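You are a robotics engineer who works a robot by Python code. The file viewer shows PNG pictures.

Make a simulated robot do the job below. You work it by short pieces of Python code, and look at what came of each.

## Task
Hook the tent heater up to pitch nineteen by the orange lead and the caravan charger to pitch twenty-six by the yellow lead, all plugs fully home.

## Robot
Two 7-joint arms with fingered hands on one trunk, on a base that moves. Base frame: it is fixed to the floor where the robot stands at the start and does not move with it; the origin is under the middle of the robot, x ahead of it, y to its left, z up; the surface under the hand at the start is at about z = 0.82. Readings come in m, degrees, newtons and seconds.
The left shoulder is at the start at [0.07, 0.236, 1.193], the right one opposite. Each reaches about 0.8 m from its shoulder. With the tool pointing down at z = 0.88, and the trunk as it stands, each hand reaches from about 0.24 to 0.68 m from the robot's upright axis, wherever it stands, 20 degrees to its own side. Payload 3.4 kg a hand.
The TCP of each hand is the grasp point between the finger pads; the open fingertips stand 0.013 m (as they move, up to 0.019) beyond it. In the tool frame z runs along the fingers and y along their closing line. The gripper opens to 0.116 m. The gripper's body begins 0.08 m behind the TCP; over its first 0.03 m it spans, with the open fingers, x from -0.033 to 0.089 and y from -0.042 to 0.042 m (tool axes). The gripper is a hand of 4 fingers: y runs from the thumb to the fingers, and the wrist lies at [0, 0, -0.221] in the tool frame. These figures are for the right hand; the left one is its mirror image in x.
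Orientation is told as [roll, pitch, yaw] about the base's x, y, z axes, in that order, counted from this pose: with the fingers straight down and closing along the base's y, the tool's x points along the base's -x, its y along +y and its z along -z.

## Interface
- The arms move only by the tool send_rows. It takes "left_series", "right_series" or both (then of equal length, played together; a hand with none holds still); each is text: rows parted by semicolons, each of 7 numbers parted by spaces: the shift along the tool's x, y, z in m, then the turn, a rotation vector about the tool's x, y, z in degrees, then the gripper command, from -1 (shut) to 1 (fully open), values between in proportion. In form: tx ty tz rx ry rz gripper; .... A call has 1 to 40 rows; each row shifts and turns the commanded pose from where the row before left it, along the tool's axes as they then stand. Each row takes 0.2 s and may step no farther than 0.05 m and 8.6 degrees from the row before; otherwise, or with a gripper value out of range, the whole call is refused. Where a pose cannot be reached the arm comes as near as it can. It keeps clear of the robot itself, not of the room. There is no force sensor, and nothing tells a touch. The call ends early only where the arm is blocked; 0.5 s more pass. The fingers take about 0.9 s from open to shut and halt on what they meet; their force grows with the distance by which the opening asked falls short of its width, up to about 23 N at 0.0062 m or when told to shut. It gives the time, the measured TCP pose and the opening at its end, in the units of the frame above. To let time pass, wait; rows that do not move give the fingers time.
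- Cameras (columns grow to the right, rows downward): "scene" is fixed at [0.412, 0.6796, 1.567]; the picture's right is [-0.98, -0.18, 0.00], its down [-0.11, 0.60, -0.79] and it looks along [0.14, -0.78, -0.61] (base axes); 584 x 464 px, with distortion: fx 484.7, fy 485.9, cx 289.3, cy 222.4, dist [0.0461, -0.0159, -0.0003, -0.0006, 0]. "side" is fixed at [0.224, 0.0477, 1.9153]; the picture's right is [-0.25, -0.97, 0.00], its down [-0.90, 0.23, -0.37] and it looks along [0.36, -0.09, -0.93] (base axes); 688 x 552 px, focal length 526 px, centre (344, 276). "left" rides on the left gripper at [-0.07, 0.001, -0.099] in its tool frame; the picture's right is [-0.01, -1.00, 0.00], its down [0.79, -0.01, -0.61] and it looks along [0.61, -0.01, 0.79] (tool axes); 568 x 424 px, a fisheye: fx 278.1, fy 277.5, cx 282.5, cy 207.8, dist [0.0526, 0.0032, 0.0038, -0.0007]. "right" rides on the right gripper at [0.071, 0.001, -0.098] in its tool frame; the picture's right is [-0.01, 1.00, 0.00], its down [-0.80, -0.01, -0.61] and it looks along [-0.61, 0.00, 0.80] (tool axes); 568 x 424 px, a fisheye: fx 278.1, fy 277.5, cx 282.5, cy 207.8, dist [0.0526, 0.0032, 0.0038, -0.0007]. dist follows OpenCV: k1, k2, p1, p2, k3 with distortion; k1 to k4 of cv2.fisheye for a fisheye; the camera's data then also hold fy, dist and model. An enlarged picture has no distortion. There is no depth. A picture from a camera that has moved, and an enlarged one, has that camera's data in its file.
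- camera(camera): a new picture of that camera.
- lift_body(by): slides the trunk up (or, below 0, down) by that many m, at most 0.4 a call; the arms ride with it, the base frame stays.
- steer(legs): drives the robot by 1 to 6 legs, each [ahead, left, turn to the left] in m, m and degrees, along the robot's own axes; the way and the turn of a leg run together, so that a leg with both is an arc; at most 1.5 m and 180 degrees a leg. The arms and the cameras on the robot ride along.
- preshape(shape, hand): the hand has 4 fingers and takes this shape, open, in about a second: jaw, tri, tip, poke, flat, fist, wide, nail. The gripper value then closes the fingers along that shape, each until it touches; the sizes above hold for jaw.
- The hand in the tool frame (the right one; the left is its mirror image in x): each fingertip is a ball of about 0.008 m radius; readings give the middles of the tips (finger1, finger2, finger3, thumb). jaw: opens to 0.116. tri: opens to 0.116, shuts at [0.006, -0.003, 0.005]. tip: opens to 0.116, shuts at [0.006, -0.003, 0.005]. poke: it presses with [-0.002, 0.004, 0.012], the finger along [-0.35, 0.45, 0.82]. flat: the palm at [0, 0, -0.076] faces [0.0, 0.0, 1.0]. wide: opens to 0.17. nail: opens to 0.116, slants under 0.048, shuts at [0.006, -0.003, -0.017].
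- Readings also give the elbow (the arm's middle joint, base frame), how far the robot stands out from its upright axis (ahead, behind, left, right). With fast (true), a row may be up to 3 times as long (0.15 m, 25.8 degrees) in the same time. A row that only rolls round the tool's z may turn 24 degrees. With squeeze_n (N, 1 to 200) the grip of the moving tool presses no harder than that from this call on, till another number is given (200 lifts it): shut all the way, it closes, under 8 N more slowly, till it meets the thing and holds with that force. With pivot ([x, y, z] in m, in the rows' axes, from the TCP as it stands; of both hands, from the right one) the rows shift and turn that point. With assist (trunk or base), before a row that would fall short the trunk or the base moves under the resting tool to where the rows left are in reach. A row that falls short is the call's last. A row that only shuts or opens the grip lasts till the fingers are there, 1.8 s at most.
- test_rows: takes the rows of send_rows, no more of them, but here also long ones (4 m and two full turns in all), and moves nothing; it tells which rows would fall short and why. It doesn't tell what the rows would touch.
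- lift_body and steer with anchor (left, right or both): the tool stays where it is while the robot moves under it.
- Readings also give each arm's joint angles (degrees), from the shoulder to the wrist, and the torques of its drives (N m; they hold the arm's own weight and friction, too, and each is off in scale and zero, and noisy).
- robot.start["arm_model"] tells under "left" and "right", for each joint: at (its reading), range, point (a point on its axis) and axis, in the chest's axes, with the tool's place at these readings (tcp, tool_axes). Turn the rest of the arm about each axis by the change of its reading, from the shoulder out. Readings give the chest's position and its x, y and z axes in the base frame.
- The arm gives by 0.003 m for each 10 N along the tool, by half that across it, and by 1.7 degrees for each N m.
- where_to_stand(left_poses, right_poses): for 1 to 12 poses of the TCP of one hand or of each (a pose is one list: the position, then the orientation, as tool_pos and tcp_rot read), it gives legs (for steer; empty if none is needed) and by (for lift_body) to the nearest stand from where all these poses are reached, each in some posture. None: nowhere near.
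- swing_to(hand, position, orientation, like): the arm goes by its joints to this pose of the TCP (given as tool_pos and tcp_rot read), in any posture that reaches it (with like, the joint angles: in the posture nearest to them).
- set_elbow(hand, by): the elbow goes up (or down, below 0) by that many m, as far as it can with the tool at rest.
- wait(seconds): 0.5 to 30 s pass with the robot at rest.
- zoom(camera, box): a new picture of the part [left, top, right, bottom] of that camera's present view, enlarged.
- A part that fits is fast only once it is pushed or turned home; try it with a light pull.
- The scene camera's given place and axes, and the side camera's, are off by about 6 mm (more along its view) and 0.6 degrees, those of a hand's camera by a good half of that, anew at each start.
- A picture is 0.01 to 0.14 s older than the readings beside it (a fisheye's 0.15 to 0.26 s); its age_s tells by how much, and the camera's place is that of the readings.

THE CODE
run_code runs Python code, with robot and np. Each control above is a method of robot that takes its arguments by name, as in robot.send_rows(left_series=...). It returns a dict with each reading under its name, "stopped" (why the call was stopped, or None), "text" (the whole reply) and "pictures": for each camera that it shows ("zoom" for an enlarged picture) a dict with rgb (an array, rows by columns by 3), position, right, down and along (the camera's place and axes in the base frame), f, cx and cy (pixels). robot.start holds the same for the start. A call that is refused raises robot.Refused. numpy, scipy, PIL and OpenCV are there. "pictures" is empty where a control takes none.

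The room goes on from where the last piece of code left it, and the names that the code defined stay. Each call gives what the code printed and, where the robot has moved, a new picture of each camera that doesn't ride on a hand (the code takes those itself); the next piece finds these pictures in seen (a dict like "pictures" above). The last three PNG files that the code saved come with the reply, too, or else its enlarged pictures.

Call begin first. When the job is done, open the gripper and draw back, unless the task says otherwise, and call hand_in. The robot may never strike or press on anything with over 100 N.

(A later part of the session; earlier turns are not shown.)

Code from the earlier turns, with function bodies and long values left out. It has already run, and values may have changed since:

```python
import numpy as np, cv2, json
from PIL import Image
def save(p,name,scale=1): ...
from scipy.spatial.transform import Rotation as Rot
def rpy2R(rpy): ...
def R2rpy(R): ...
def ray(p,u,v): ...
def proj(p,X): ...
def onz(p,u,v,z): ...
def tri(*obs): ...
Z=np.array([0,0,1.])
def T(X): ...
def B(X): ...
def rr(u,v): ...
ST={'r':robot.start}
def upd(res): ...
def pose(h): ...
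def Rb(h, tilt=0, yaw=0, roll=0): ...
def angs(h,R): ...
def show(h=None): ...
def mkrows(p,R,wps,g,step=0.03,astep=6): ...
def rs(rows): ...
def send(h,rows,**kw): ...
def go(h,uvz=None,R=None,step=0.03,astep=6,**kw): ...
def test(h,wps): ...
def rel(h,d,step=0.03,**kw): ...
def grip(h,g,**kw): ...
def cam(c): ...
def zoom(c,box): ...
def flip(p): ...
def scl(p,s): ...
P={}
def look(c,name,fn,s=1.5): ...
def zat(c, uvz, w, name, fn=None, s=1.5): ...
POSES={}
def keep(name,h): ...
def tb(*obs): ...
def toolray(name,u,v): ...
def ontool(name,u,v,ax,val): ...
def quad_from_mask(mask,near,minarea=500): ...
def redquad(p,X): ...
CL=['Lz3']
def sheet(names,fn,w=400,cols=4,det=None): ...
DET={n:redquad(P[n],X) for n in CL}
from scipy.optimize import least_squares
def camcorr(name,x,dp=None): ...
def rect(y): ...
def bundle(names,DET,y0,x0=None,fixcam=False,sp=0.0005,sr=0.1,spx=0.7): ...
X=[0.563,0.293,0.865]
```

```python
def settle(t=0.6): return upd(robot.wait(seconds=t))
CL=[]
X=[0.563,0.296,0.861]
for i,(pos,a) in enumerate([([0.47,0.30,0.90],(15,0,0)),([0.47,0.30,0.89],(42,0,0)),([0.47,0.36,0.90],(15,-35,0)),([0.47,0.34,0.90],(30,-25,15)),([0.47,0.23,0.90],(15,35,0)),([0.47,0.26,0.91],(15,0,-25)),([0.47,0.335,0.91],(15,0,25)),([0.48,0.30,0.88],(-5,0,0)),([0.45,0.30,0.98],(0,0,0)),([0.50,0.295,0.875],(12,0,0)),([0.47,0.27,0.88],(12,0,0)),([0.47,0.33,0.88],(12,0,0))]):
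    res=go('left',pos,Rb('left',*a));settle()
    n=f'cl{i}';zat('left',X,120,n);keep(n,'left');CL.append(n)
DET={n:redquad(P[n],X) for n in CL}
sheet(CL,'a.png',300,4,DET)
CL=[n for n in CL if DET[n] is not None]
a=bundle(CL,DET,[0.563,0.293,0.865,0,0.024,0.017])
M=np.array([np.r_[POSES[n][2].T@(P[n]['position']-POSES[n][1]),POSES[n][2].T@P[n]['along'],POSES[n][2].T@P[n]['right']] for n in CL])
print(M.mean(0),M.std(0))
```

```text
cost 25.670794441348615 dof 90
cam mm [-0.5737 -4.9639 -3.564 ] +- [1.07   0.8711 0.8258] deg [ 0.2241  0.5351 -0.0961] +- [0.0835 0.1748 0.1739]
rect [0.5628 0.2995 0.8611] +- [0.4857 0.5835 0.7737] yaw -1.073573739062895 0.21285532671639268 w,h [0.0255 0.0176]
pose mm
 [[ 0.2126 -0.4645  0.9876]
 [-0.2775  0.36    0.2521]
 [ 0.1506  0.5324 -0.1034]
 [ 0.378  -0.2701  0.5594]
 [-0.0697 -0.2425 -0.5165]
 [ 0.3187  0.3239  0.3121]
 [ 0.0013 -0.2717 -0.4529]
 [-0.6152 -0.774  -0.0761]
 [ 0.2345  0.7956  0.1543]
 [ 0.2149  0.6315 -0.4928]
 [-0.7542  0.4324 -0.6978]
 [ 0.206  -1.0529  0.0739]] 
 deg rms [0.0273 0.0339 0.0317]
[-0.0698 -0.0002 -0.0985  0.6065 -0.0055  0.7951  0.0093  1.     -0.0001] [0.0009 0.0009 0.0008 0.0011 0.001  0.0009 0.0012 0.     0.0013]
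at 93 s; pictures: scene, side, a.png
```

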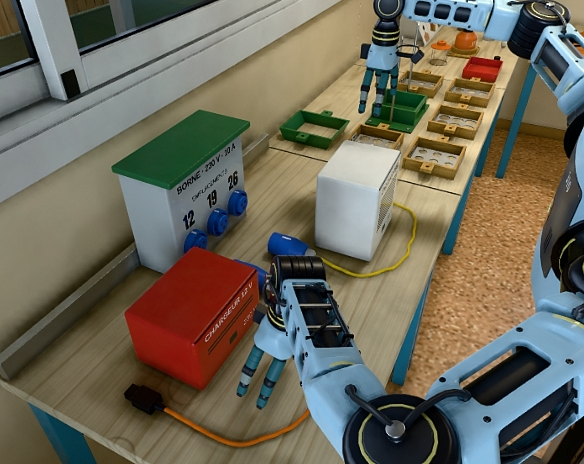

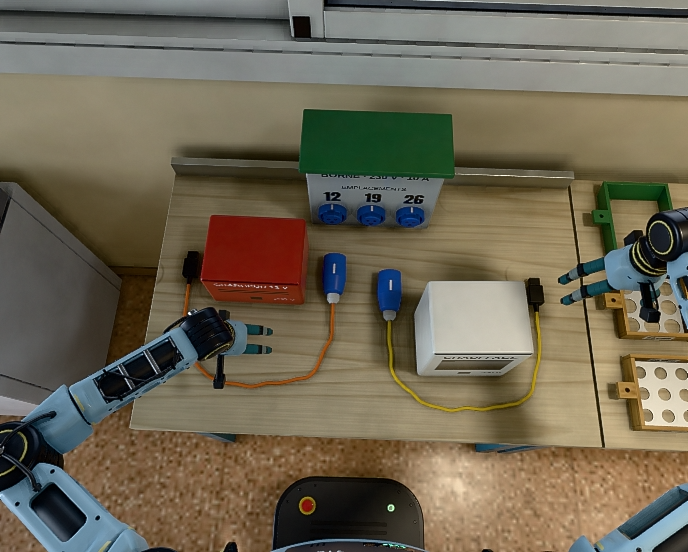

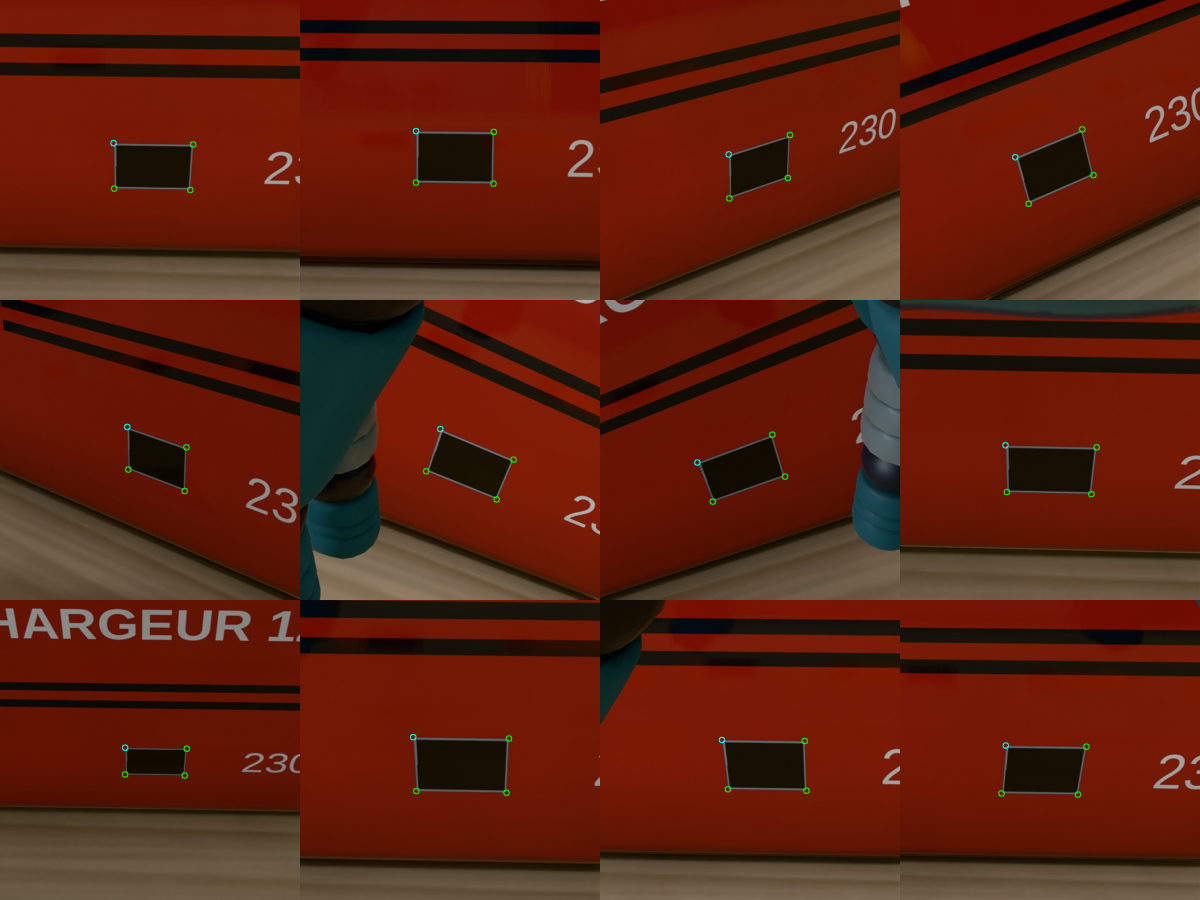

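```python
CAL={'left':a[:6].copy(),'right':np.zeros(6)}
RED=a[6:12].copy()
sd2=seen['side']
for n,pts in {'or':[(333,303),(333,335),(322,355),(312,375),(280,382),(248,386),(215,379),(195,360),(184,343),(185,315),(189,283)],
 'ye':[(389,320),(391,350),(393,375),(405,390),(422,403),(447,410),(480,409),(515,404),(531,395),(537,370),(540,345),(537,311)]}.items():
    W=np.array([T(onz(sd2,*q,0.825)) for q in pts]);print(n,np.linalg.norm(np.diff(W,axis=0),axis=1).sum());print(W[:,:2].round(3).tolist())
go('left',[0.42,0.33,1.02],Rb('left',0))
go('left',[0.42,0.33,1.05],Rb('left',0,-80,0));settle();keep('hz','left')
show('left')
zat('scene',[0.42,0.33,1.19],260,'hz','a.png');zat('side',[0.42,0.33,1.19],200,'hz2','b.png')
```

```text
or 0.613975880641622
[[0.57, 0.141], [0.498, 0.139], [0.454, 0.16], [0.411, 0.179], [0.395, 0.245], [0.385, 0.31], [0.397, 0.38], [0.436, 0.426], [0.471, 0.454], [0.533, 0.461], [0.608, 0.462]]
ye 0.6164021991141458
[[0.534, 0.019], [0.469, 0.015], [0.416, 0.011], [0.386, -0.013], [0.36, -0.047], [0.348, -0.097], [0.352, -0.164], [0.364, -0.236], [0.383, -0.271], [0.435, -0.288], [0.488, -0.3], [0.564, -0.302]]
left uvz [0.4194 0.331  1.0565] tilt,yaw,roll [ -0.1 -79.9  -0.1] open 0.1149 q [93.6, 63.0, -78.7, 115.2, 97.7, -102.5, -116.9] elbow [0.217 0.551 1.212]
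at 98 s; pictures: scene, side, a.png, b.png
```

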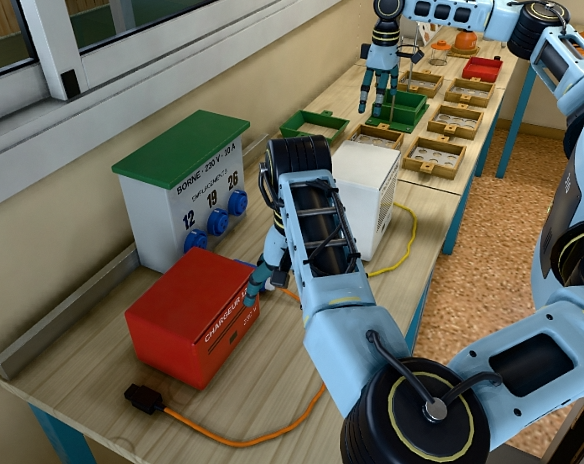

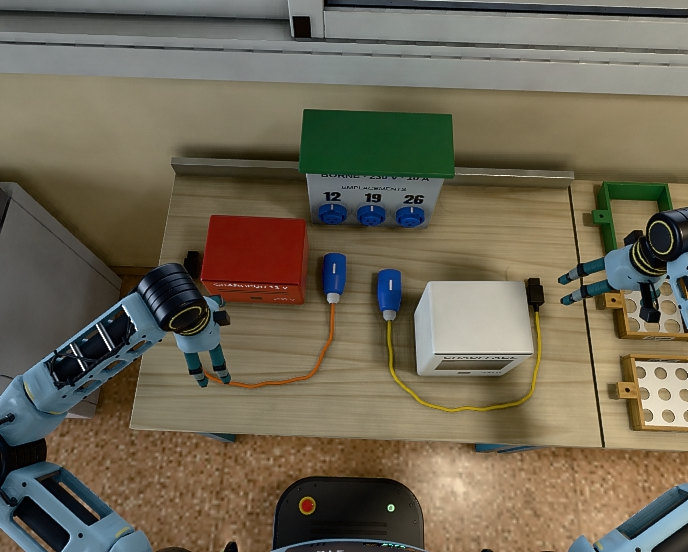

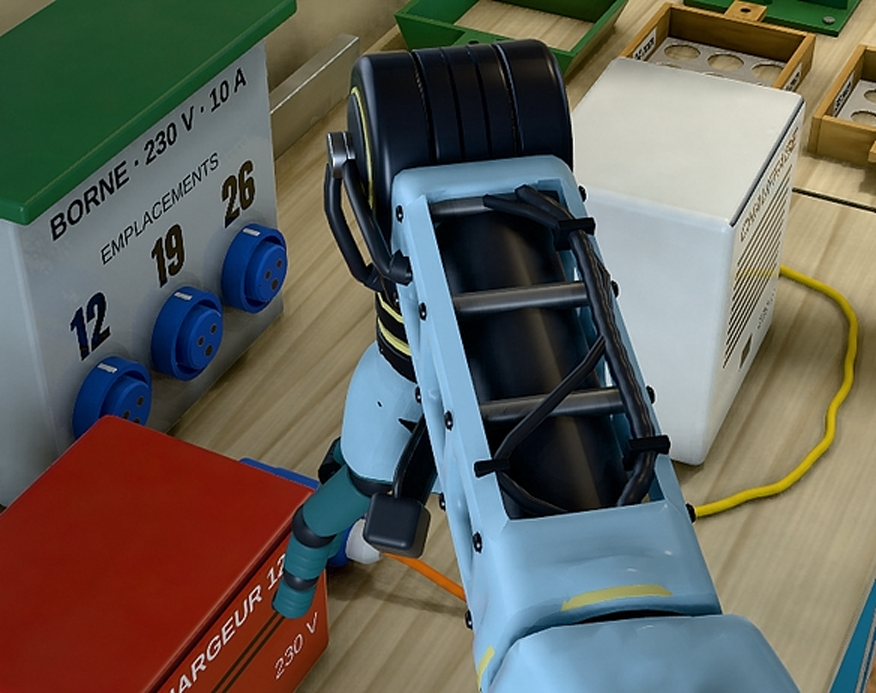

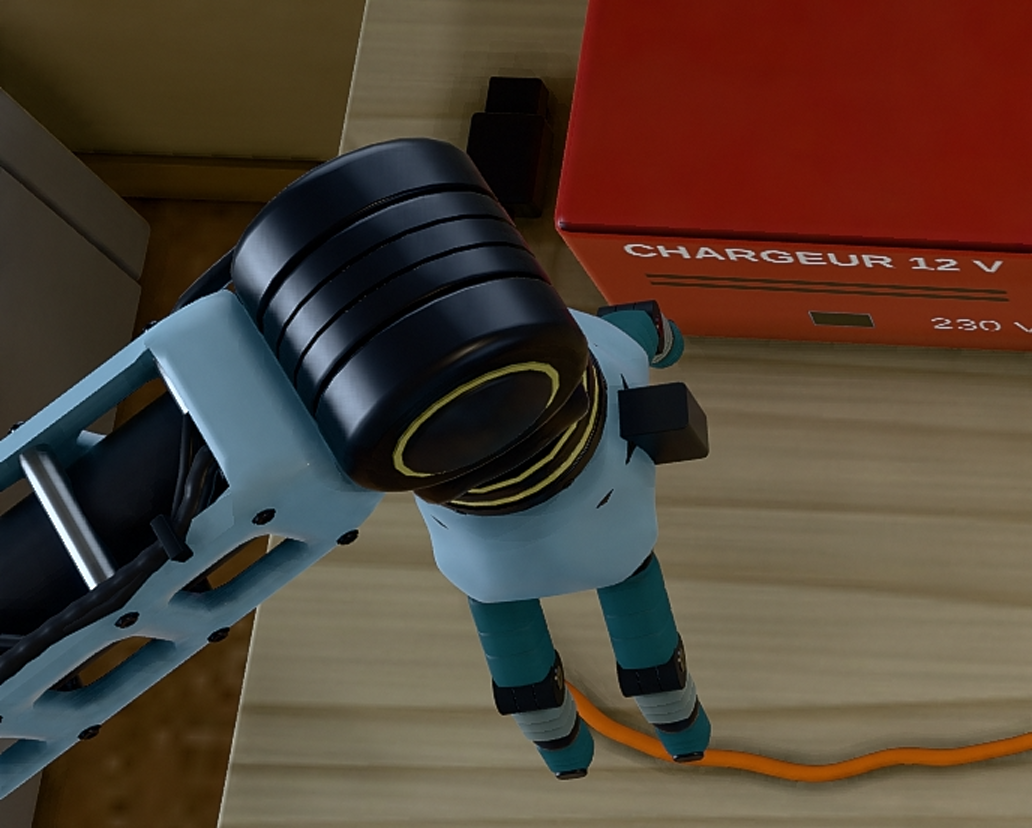

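```python
POSES['hz2']=POSES['hz']
for uv in [(620,392),(683,382),(690,430),(622,436),(708,432),(708,457),(655,462)]:
    print(uv,[ontool('hz2',*uv,2,z).round(3).tolist() for z in (-0.10,-0.12,-0.14)])
go('left',[0.42,0.36,1.05],Rb('left',0,0,0))
print(test('right',[([0.50,-0.25,1.15],Rb('right',10,30)),([0.45,0.0,1.15],Rb('right',35,80))]))
```

```text
(620, 392) [[0.022, -0.015, -0.1], [0.027, -0.008, -0.12], [0.031, -0.001, -0.14]]
(683, 382) [[0.041, -0.015, -0.1], [0.045, -0.008, -0.12], [0.048, -0.001, -0.14]]
(690, 430) [[0.042, -0.0, -0.1], [0.046, 0.006, -0.12], [0.049, 0.013, -0.14]]
(622, 436) [[0.022, -0.002, -0.1], [0.026, 0.005, -0.12], [0.031, 0.012, -0.14]]
(708, 432) [[0.047, 0.001, -0.1], [0.051, 0.008, -0.12], [0.054, 0.014, -0.14]]
(708, 457) [[0.047, 0.009, -0.1], [0.05, 0.015, -0.12], [0.054, 0.021, -0.14]]
(655, 462) [[0.031, 0.008, -0.1], [0.035, 0.014, -0.12], [0.039, 0.021, -0.14]]
every row is in reach
right fingertips at the last pose, as now bent (base frame): [[0.368, -0.106, 1.135], [0.382, -0.078, 1.156], [0.501, -0.136, 1.157], [0.487, -0.165, 1.136]]
at 101 s; pictures: scene, side
```

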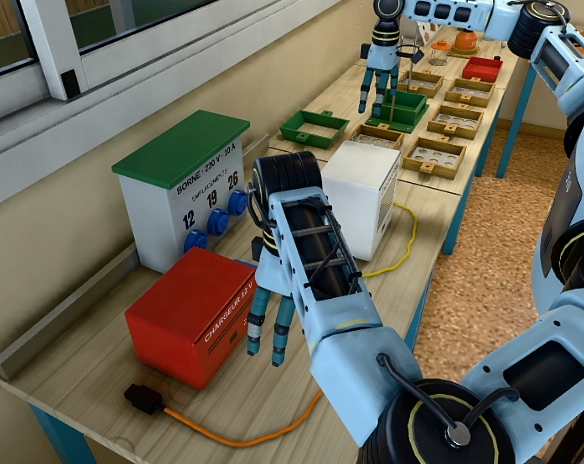

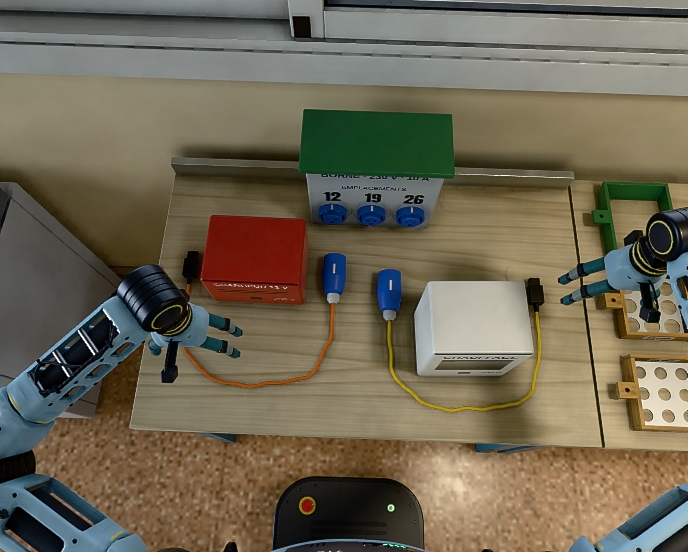

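```python
go('right',[0.50,-0.25,1.15],Rb('right',10,30));go('right',[0.43,0.05,1.13],Rb('right',45,88));settle()
show();keep('prof','left')
z=zat('right',[0.42,0.36,1.18],220,'prof','a.png')
for uv,l in []: pass
im=z['rgb'].copy();tp,R=pose('left')
for zz in np.arange(-0.26,0.021,0.02):
    for xx in np.arange(-0.10,0.101,0.02):
        u,v=proj(z,tp+R@[xx,0,zz])[0]
        cv2.circle(im,(int(u),int(v)),3 if abs(xx)>1e-6 else 5,(255,0,0) if abs(zz)>1e-6 else (255,255,0),-1)
Image.fromarray(im).save('a.png')
```

```text
left uvz [0.42   0.3599 1.0491] tilt,yaw,roll [-0.3 -0.   0. ] open 0.1149 q [94.2, 67.5, -80.7, 114.8, 97.3, -101.4, -42.1] elbow [0.196 0.558 1.209]
right uvz [0.4283 0.0529 1.1313] tilt,yaw,roll [45.4 88.2  0.1] open 0.1155 q [109.1, 53.0, -94.5, 113.3, 128.2, -55.7, -123.7] elbow [ 0.249 -0.353  1.253]
at 107 s; pictures: scene, side, a.png
```

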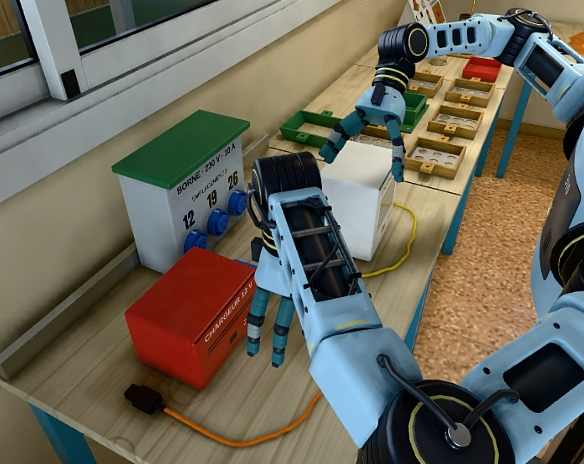

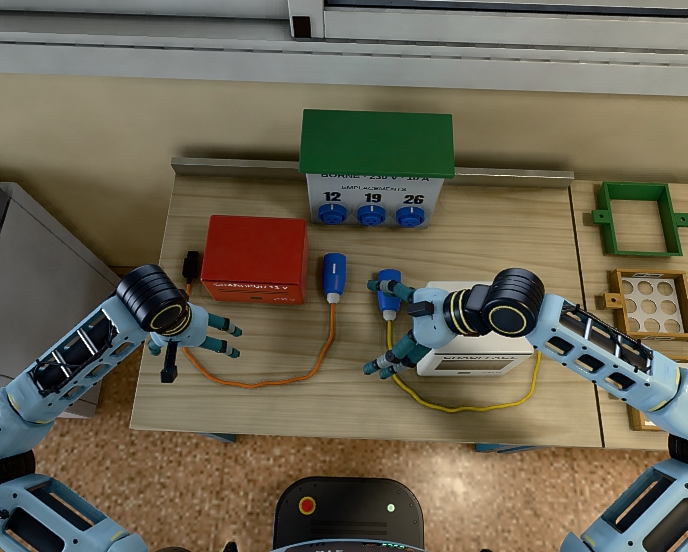

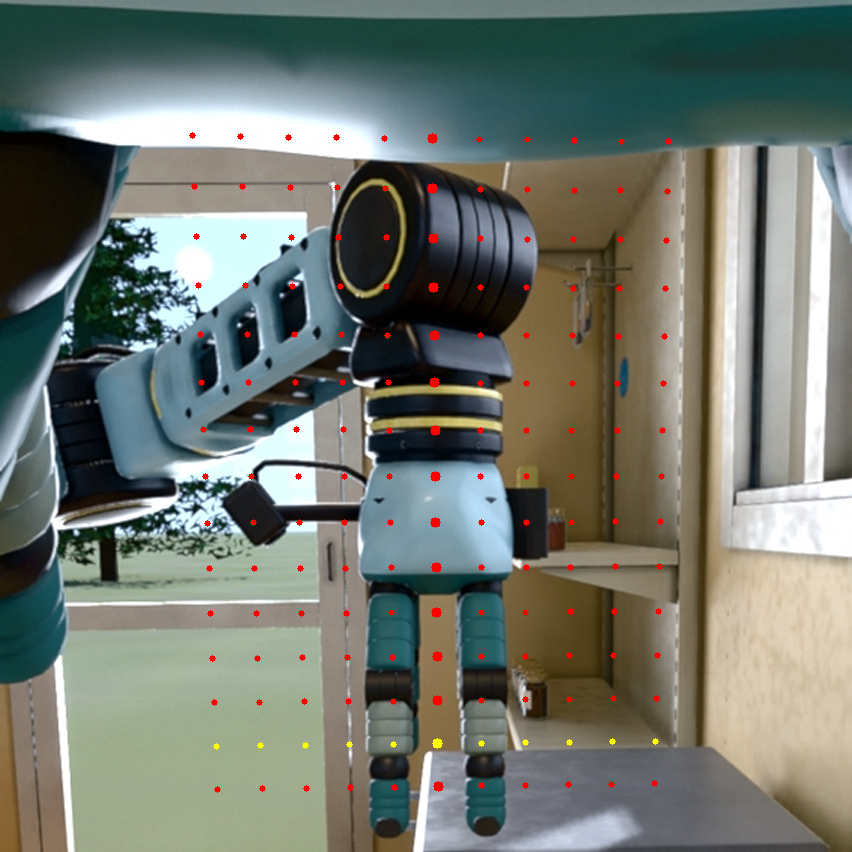

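```python
go('left',[0.42,0.56,1.12],Rb('left',0,0,0))
views=[([0.47,0.30,0.90],(15,0,0)),([0.47,0.30,0.89],(42,0,0)),([0.47,0.35,0.90],(15,-28,0)),([0.47,0.23,0.90],(15,35,0)),([0.47,0.23,0.90],(30,25,-10)),([0.47,0.26,0.91],(15,0,-20)),([0.47,0.335,0.91],(15,0,25)),([0.48,0.30,0.88],(-5,0,0)),([0.45,0.30,0.98],(0,0,0)),([0.50,0.295,0.875],(12,0,0)),([0.47,0.27,0.88],(12,0,0)),([0.47,0.33,0.88],(12,0,0))]
go('right',[0.46,0.15,1.08],Rb('right',15,10))
print(test('right',[([0.46,0.30,1.0],Rb('right',15))]+[(p,Rb('right',*a)) for p,a in views]+[([0.535,0.30,0.865],Rb('right',12))]))
show()
```

```text
right hand would fall short: row 1, 2, 3, 4, 5, 7, 8, 9, 10, 11, 12, 13, 14 (row 1: joint 2 at its end (1 is at the shoulder); short by 0.03 m and 2.0 degrees; no clear posture reaches the last pose from here; it does with the base 0.071 m ahead and 0.071 to the left; it does with the tool turned by [14.0, -26.0, 4.0] degrees about the base axes; with assist the robot looks for a place from which the rows are in reach)
right fingertips at the last pose, as now bent (base frame): [[0.6, 0.211, 0.856], [0.635, 0.201, 0.864], [0.599, 0.074, 0.864], [0.563, 0.084, 0.857]]
left uvz [0.4184 0.5581 1.1185] tilt,yaw,roll [-0.1 -0.   0.1] open 0.1149 q [97.8, 80.0, -72.6, 91.1, 91.8, -115.0, -78.5] elbow [0.14  0.582 1.212]
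right uvz [0.459  0.1471 1.08  ] tilt,yaw,roll [14.9 10.  -0.1] open 0.1155 q [128.3, 3.2, -112.3, 89.3, 115.6, -68.8, -22.3] elbow [ 0.295 -0.143  1.353]
at 114 s; pictures: scene, side
```

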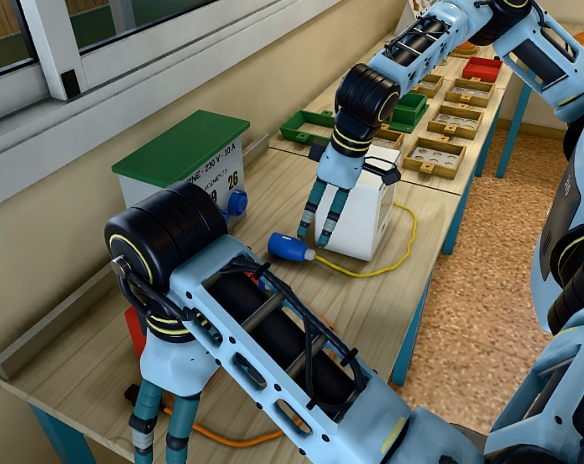

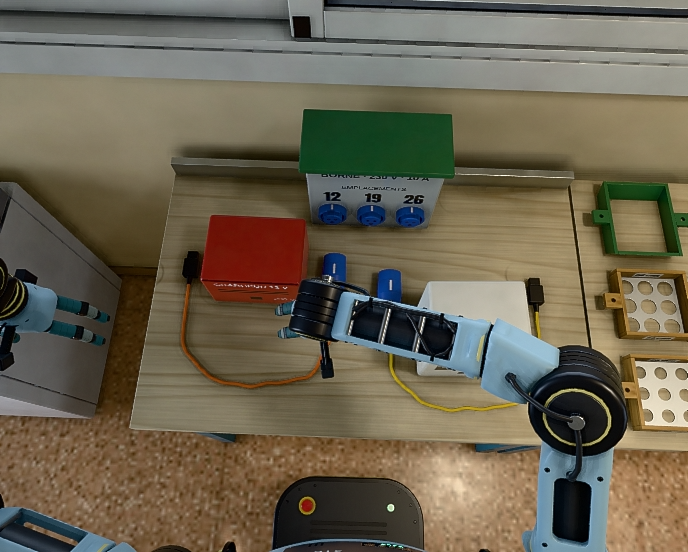

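```python
print('cabinet',T(onz(sd2,122,276,0)),T(onz(sd2,95,417,0)))
go('left',[0.38,0.44,1.15],Rb('left',0,0,0))
def base():
    x,y,h=ST['r']['robot x, y, heading'];return T([x,y,0])[:2],h+15.9
upd(robot.steer(legs=[[0,0.2,0]]));print(base());show()
print(test('right',[([0.46,0.30,1.0],Rb('right',15))]+[(p,Rb('right',*a)) for p,a in views]+[([0.535,0.30,0.865],Rb('right',12))]))
```

```text
cabinet [0.9361 0.9971 0.    ] [0.3991 0.9944 0.    ]
(array([0.0016, 0.2789]), 0.20000000000000107)
left uvz [0.3794 0.6371 1.1494] tilt,yaw,roll [ 0.3 -0.   0. ] open 0.1149 q [115.1, 77.9, -84.5, 111.0, 106.6, -115.4, -53.0] elbow [0.144 0.777 1.234]
right uvz [0.4601 0.3447 1.0802] tilt,yaw,roll [14.9  9.9 -0.1] open 0.1155 q [128.2, 3.0, -112.3, 89.1, 115.6, -68.8, -22.4] elbow [0.293 0.054 1.354]
every row is in reach
right fingertips at the last pose, as now bent (base frame): [[0.597, 0.212, 0.856], [0.633, 0.201, 0.864], [0.597, 0.074, 0.864], [0.561, 0.085, 0.857]]
at 118 s; pictures: scene, side
```

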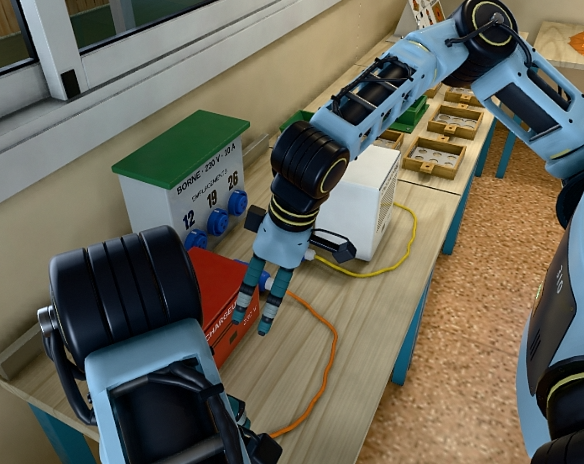

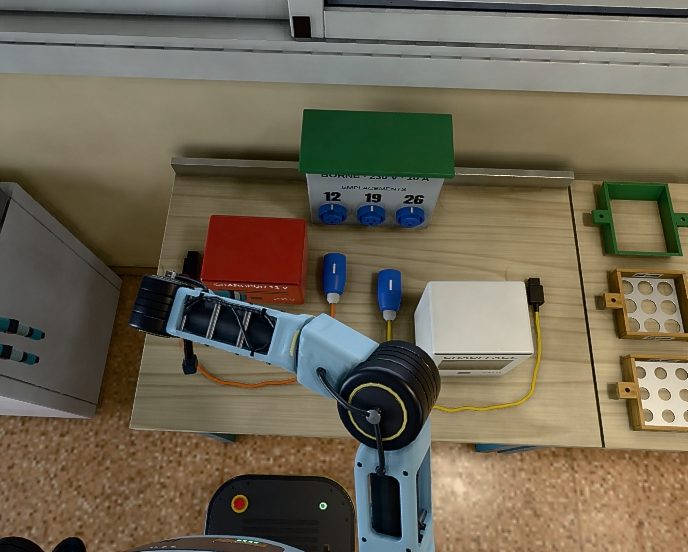

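```python
go('right',[0.46,0.30,1.0],Rb('right',15))
CR=[]
X=[0.563,0.2995,0.861]
for i,(pos,aa) in enumerate(views):
    res=go('right',pos,Rb('right',*aa));settle()
    n=f'cr{i}';zat('right',X,120,n);keep(n,'right');CR.append(n)
for n in CR: DET[n]=redquad(P[n],X)
sheet(CR,'a.png',300,4,DET)
CR=[n for n in CR if DET[n] is not None]
a=bundle(CR,DET,RED,sp=0.0006,sr=0.06)
M2=np.array([np.r_[POSES[n][2].T@(P[n]['position']-POSES[n][1]),POSES[n][2].T@P[n]['along'],POSES[n][2].T@P[n]['right']] for n in CR])
print(M2.mean(0),M2.std(0))
```

```text
cost 17.794568073497043 dof 90
cam mm [-3.9862 -0.0998 -1.6312] +- [1.1431 0.9584 0.9135] deg [-0.0125 -0.0811  0.2582] +- [0.0781 0.1712 0.1708]
rect [0.5627 0.2997 0.858 ] +- [0.5724 0.7188 0.9001] yaw -1.069526389539974 0.20667226428051402 w,h [0.0257 0.0177]
pose mm
 [[ 0.2068  0.8623  0.7408]
 [-0.2008 -0.1905  0.7094]
 [-0.304   0.0291 -0.6221]
 [-0.1231  0.0464  0.1606]
 [ 0.1759 -0.2219 -0.8325]
 [ 0.4164  0.1619  0.1723]
 [-0.0947 -0.3569  0.0598]
 [-0.4672  0.0452  0.0008]
 [ 0.1845 -0.9504  0.2227]
 [-0.0308  0.6216 -0.5649]
 [-0.2922  0.1213 -0.4641]
 [ 0.5292 -0.168   0.4171]] 
 deg rms [0.0142 0.0093 0.0097]
[ 0.0704  0.0018 -0.0965 -0.6066 -0.0058  0.795   0.0091 -1.     -0.0003] [0.0011 0.0006 0.0007 0.0009 0.002  0.0006 0.0015 0.0001 0.0019]
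at 147 s; pictures: scene, side, a.png
```

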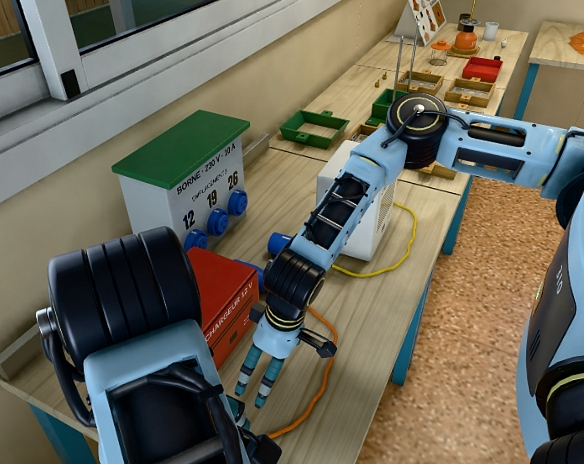

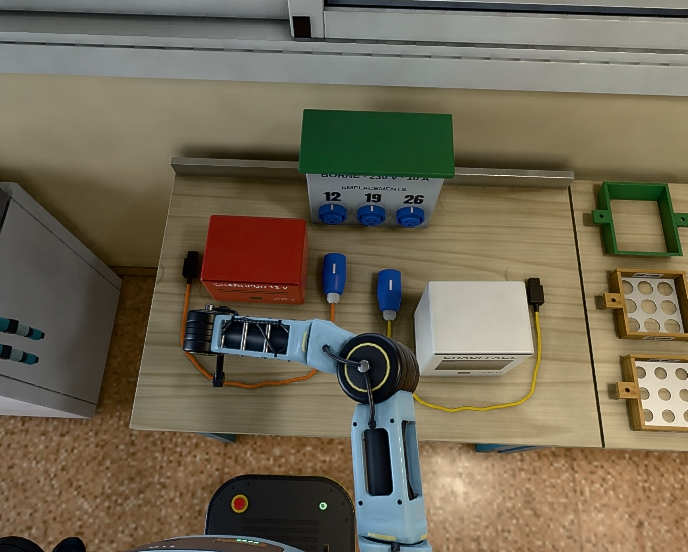

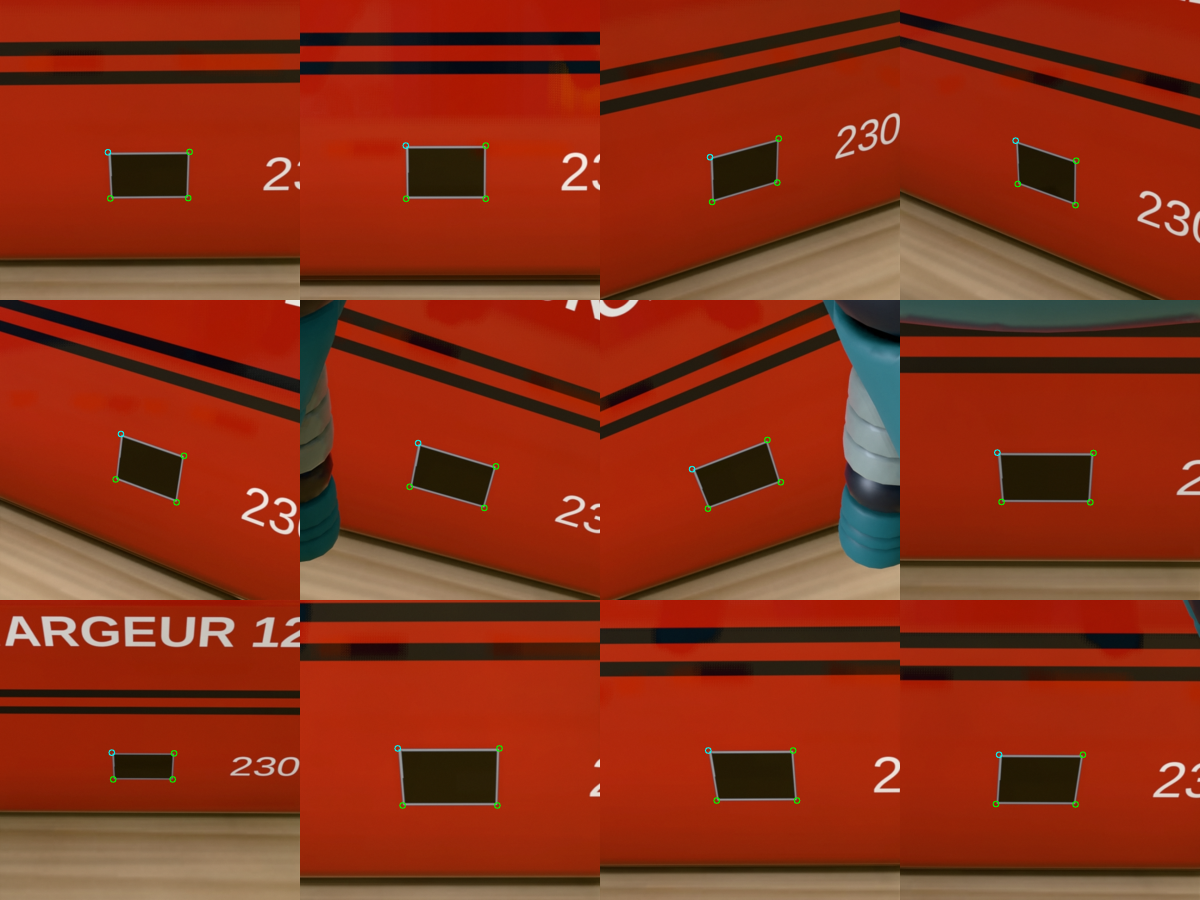

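```python
def joint():
    names=CL+CR;n=len(names)
    def f(a):
        y=a[12:18];r=[]
        for i,nm in enumerate(names):
            x=a[:6] if nm in CL else a[6:12]
            dp=a[18+6*i:24+6*i]
            r+=list(((proj(camcorr(nm,x,dp),B(rect(y)))-DET[nm])/0.7).ravel())+list(dp[:3]/0.0006)+list(dp[3:]/np.radians(0.04))
        r+=list(a[:3]/.004)+list(a[3:6]/.007)+list(a[6:9]/.004)+list(a[9:12]/.007)
        return np.array(r)
    s=least_squares(f,np.r_[CAL['left'],a[:6],RED,np.zeros(6*n)],x_scale=1e-3)
    print(s.cost,s.x[:3]*1e3,np.degrees(s.x[3:6]),s.x[6:9]*1e3,np.degrees(s.x[9:12]),s.x[12:18],np.degrees(s.x[15]))
    return s.x
aj=joint()
CAL={'left':aj[:6].copy(),'right':aj[6:12].copy()};RED=aj[12:18].copy()
def C(name):
    if name in POSES and name not in('hz','hz2','prof'): return camcorr(name,CAL[POSES[name][0]])
    return P[name]
def tb(*obs):
    X,e=tri(*[(C(n),u,v) for n,u,v in obs]); return T(X),e
for n,o in {'nose TL':[('Rz1',398,158),('Rz2',381,122)],'nose TR':[('Rz1',539,158),('Rz2',530,120)],
 'body FL':[('Rz1',362,250),('Rz2',347,221)],'body FR':[('Rz1',564,250),('Rz2',566,220)],
 'body RL':[('Rz1',345,490),('Rz2',336,500)],'body RR':[('Rz1',560,490),('Rz2',577,498)],
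 'bot RL':[('Rz1',355,546),('Rz2',345,549)],'bot RR':[('Rz1',562,545),('Rz2',572,546)],
 'tail':[('Rz1',447,632),('Rz2',457,668)]}.items():
    print('ye',n,tb(*o[:2]))
# bottom edge of the red box in the plane of its front face
def onu(name,u,v,uu):
    o,d=ray(C(name),u,v);o=T(o);d=T(d);return o+d*(uu-o[0])/d[0]
for n in ['cr1','cl1']:
    im=P[n]['rgb'].astype(float);col=im[:,420:440].mean(1);print(n,[(v,col[v].astype(int).tolist(),round(onu(n,430,v,RED[0])[2],4)) for v in range(730,810,6)])
```

```text
42.87495680829795 [-1.4664 -4.9053 -2.929 ] [ 0.2097  0.5076 -0.0936] [-5.0944 -0.3004 -2.5306] [-0.0056 -0.0711  0.2626] [ 0.5627  0.2994  0.8596 -0.0186  0.0256  0.0177] -1.064939292104598
ye nose TL (array([ 0.642 , -0.2937,  0.8298]), [0.0001, 0.0001])
ye nose TR (array([ 0.6403, -0.3169,  0.8323]), [0.0, 0.0])
ye body FL (array([ 0.6244, -0.2888,  0.8302]), [0.0, 0.0])
ye body FR (array([ 0.6205, -0.3213,  0.8365]), [0.0001, 0.0001])
ye body RL (array([ 0.5805, -0.2891,  0.8356]), [0.0002, 0.0002])
ye body RR (array([ 0.5802, -0.3209,  0.8357]), [0.0001, 0.0001])
ye bot RL (array([ 0.5796, -0.2892,  0.818 ]), [0.0001, 0.0001])
ye bot RR (array([ 0.5792, -0.3209,  0.8187]), [0.0, 0.0])
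ye tail (array([ 0.5601, -0.3048,  0.832 ]), [0.0001, 0.0001])
cr1 [(730, [144, 35, 7], np.float64(0.8298)), (736, [144, 36, 7], np.float64(0.8291)), (742, [142, 36, 7], np.float64(0.8283)), (748, [141, 36, 7], np.float64(0.8276)), (754, [136, 35, 7], np.float64(0.8268)), (760, [125, 35, 6], np.float64(0.8261)), (766, [114, 34, 5], np.float64(0.8254)), (772, [104, 33, 5], np.float64(0.8246)), (778, [98, 34, 7], np.float64(0.8239)), (784, [51, 20, 0], np.float64(0.8231)), (790, [57, 26, 2], np.float64(0.8224)), (796, [33, 13, 0], np.float64(0.8216)), (802, [46, 32, 11], np.float64(0.8209)), (808, [60, 46, 23], np.float64(0.8201))]
cl1 [(730, [62, 17, 2], np.float64(0.825)), (736, [29, 8, 0], np.float64(0.8243)), (742, [30, 9, 0], np.float64(0.8235)), (748, [20, 7, 0], np.float64(0.8227)), (754, [24, 14, 2], np.float64(0.822)), (760, [33, 24, 9], np.float64(0.8212)), (766, [78, 66, 49], np.float64(0.8205)), (772, [92, 77, 60], np.float64(0.8197)), (778, [97, 81, 64], np.float64(0.8189)), (784, [100, 84, 67], np.float64(0.8182)), (790, [104, 88, 69], np.float64(0.8174)), (796, [98, 80, 60], np.float64(0.8167)), (802, [96, 78, 58], np.float64(0.8159)), (808, [100, 82, 61], np.float64(0.8151))]
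at 147 s; pictures: none, as the robot has not moved
```

```python
go('right',[0.46,0.28,1.0],Rb('right',11));go('right',[0.46,0.10,1.10],Rb('right',11));go('right',[0.46,-0.06,1.10],Rb('right',11))
upd(robot.steer(legs=[[0,-0.25,0]]));print(base());show()
print(test('right',[([0.54,-0.305,1.05],Rb('right',11)),([0.585,-0.305,0.835],Rb('right',11))]))
grip('right',0.0)
go('right',[0.52,-0.31,1.05],Rb('right',11));go('right',[0.55,-0.305,0.90],Rb('right',11));settle();show('right')
def shot(c,X,w,name,fn=None):
    z=zat(c,X,w,name,fn)
    if c in('left','right'): keep(name,c)
    return z
shot('right',[0.60,-0.305,0.83],170,'y1','a.png')
look('right','R3','b.png')
```

```text
(array([0.0024, 0.0213]), 0.9000000000000004)
left uvz [0.3787 0.3826 1.1504] tilt,yaw,roll [0.3 0.5 0. ] open 0.1149 q [116.8, 77.9, -86.4, 110.9, 106.7, -115.0, -53.3] elbow [0.142 0.521 1.234]
right uvz [ 0.4629 -0.3107  1.0997] tilt,yaw,roll [10.8  0.2 -0.3] open 0.1155 q [124.2, 73.6, -106.4, 110.0, 97.7, -93.7, -53.8] elbow [ 0.169 -0.464  1.246]
every row is in reach
right fingertips at the last pose, as now bent (base frame): [[0.48, -0.386, 0.826], [0.516, -0.396, 0.833], [0.48, -0.523, 0.833], [0.444, -0.512, 0.827]]
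right uvz [ 0.5476 -0.3051  0.901 ] tilt,yaw,roll [11.  -0.   0.3] open 0.0577 q [100.7, 58.6, -116.9, 91.2, 89.1, -62.8, -56.3] elbow [ 0.236 -0.432  1.208]
at 161 s; pictures: scene, side, a.png, b.png
```

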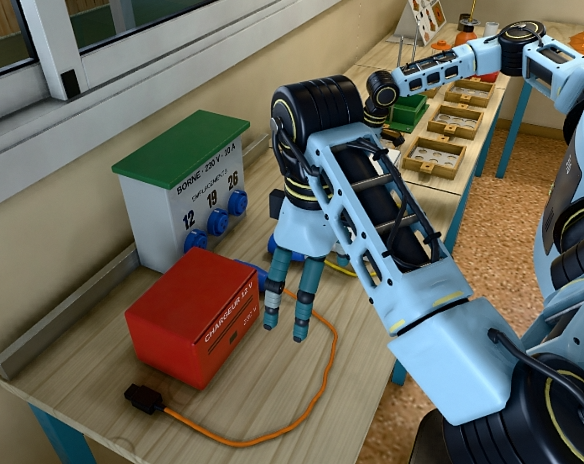

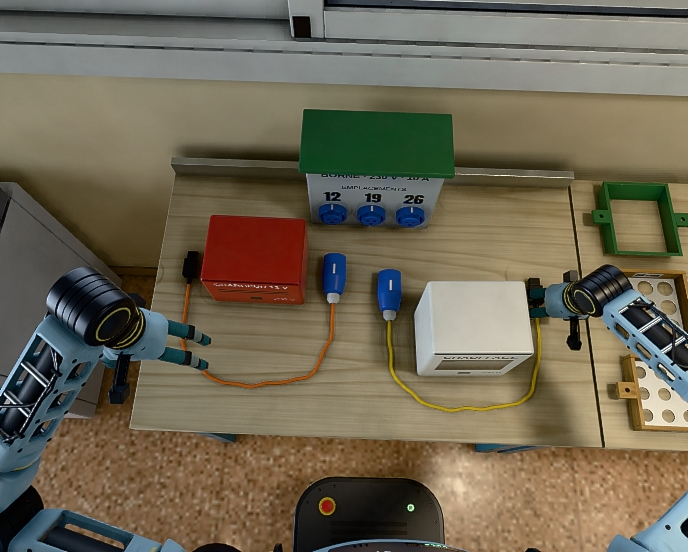

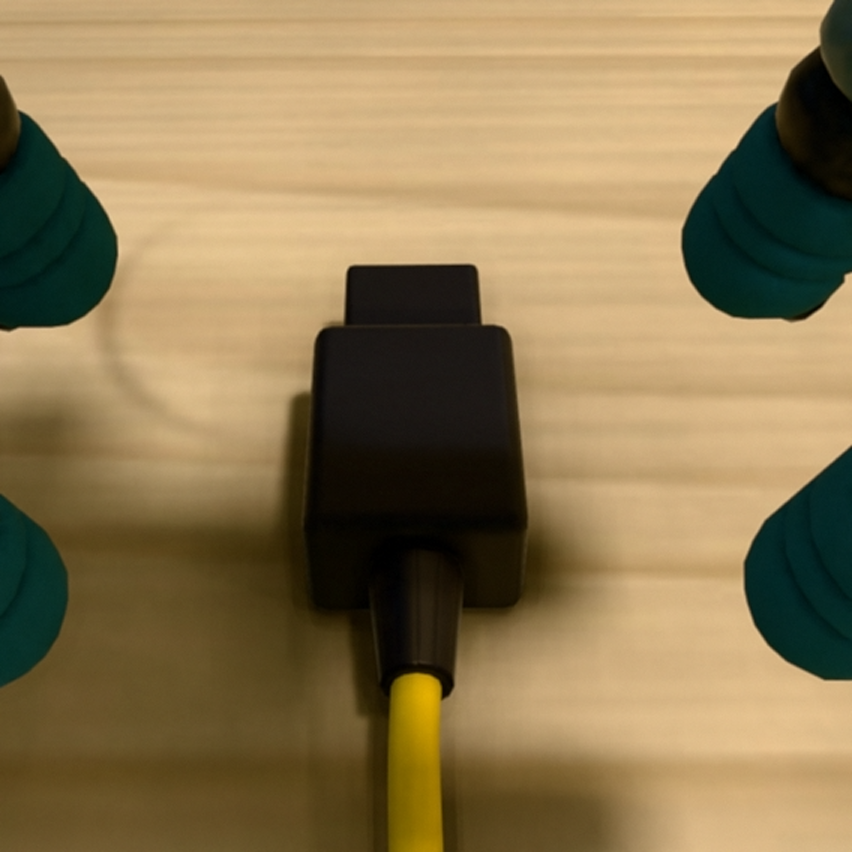

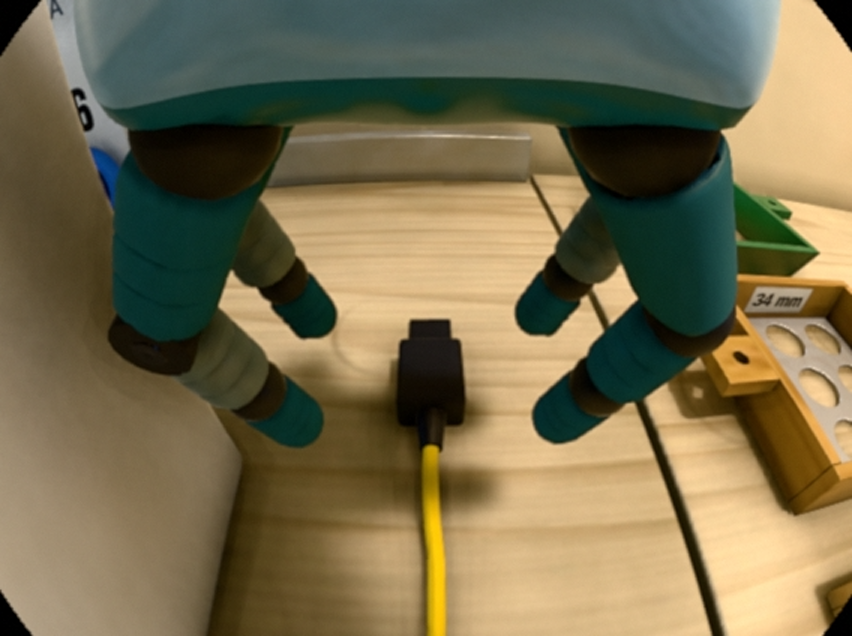

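```python
go('right',[0.57,-0.345,0.91],Rb('right',11))
go('right',[0.575,-0.35,0.885],Rb('right',35,60));settle();shot('right',[0.60,-0.305,0.83],150,'y2','a.png')
go('right',[0.60,-0.345,0.885],Rb('right',40,90));settle();shot('right',[0.60,-0.305,0.83],170,'y3','b.png')
show('right')
go('right',[0.57,-0.345,0.91],Rb('right',11))
go('right',[0.575,-0.305,0.875],Rb('right',11));settle();shot('right',[0.60,-0.305,0.83],190,'y4','c.png')
```

```text
right uvz [ 0.5841 -0.3486  0.8846] tilt,yaw,roll [36.6 69.6  0.2] open 0.0577 q [55.6, 51.8, -51.9, 50.3, 104.7, -77.2, -172.4] elbow [ 0.242 -0.41   1.105]
at 172 s; pictures: scene, side, a.png, b.png, c.png
```

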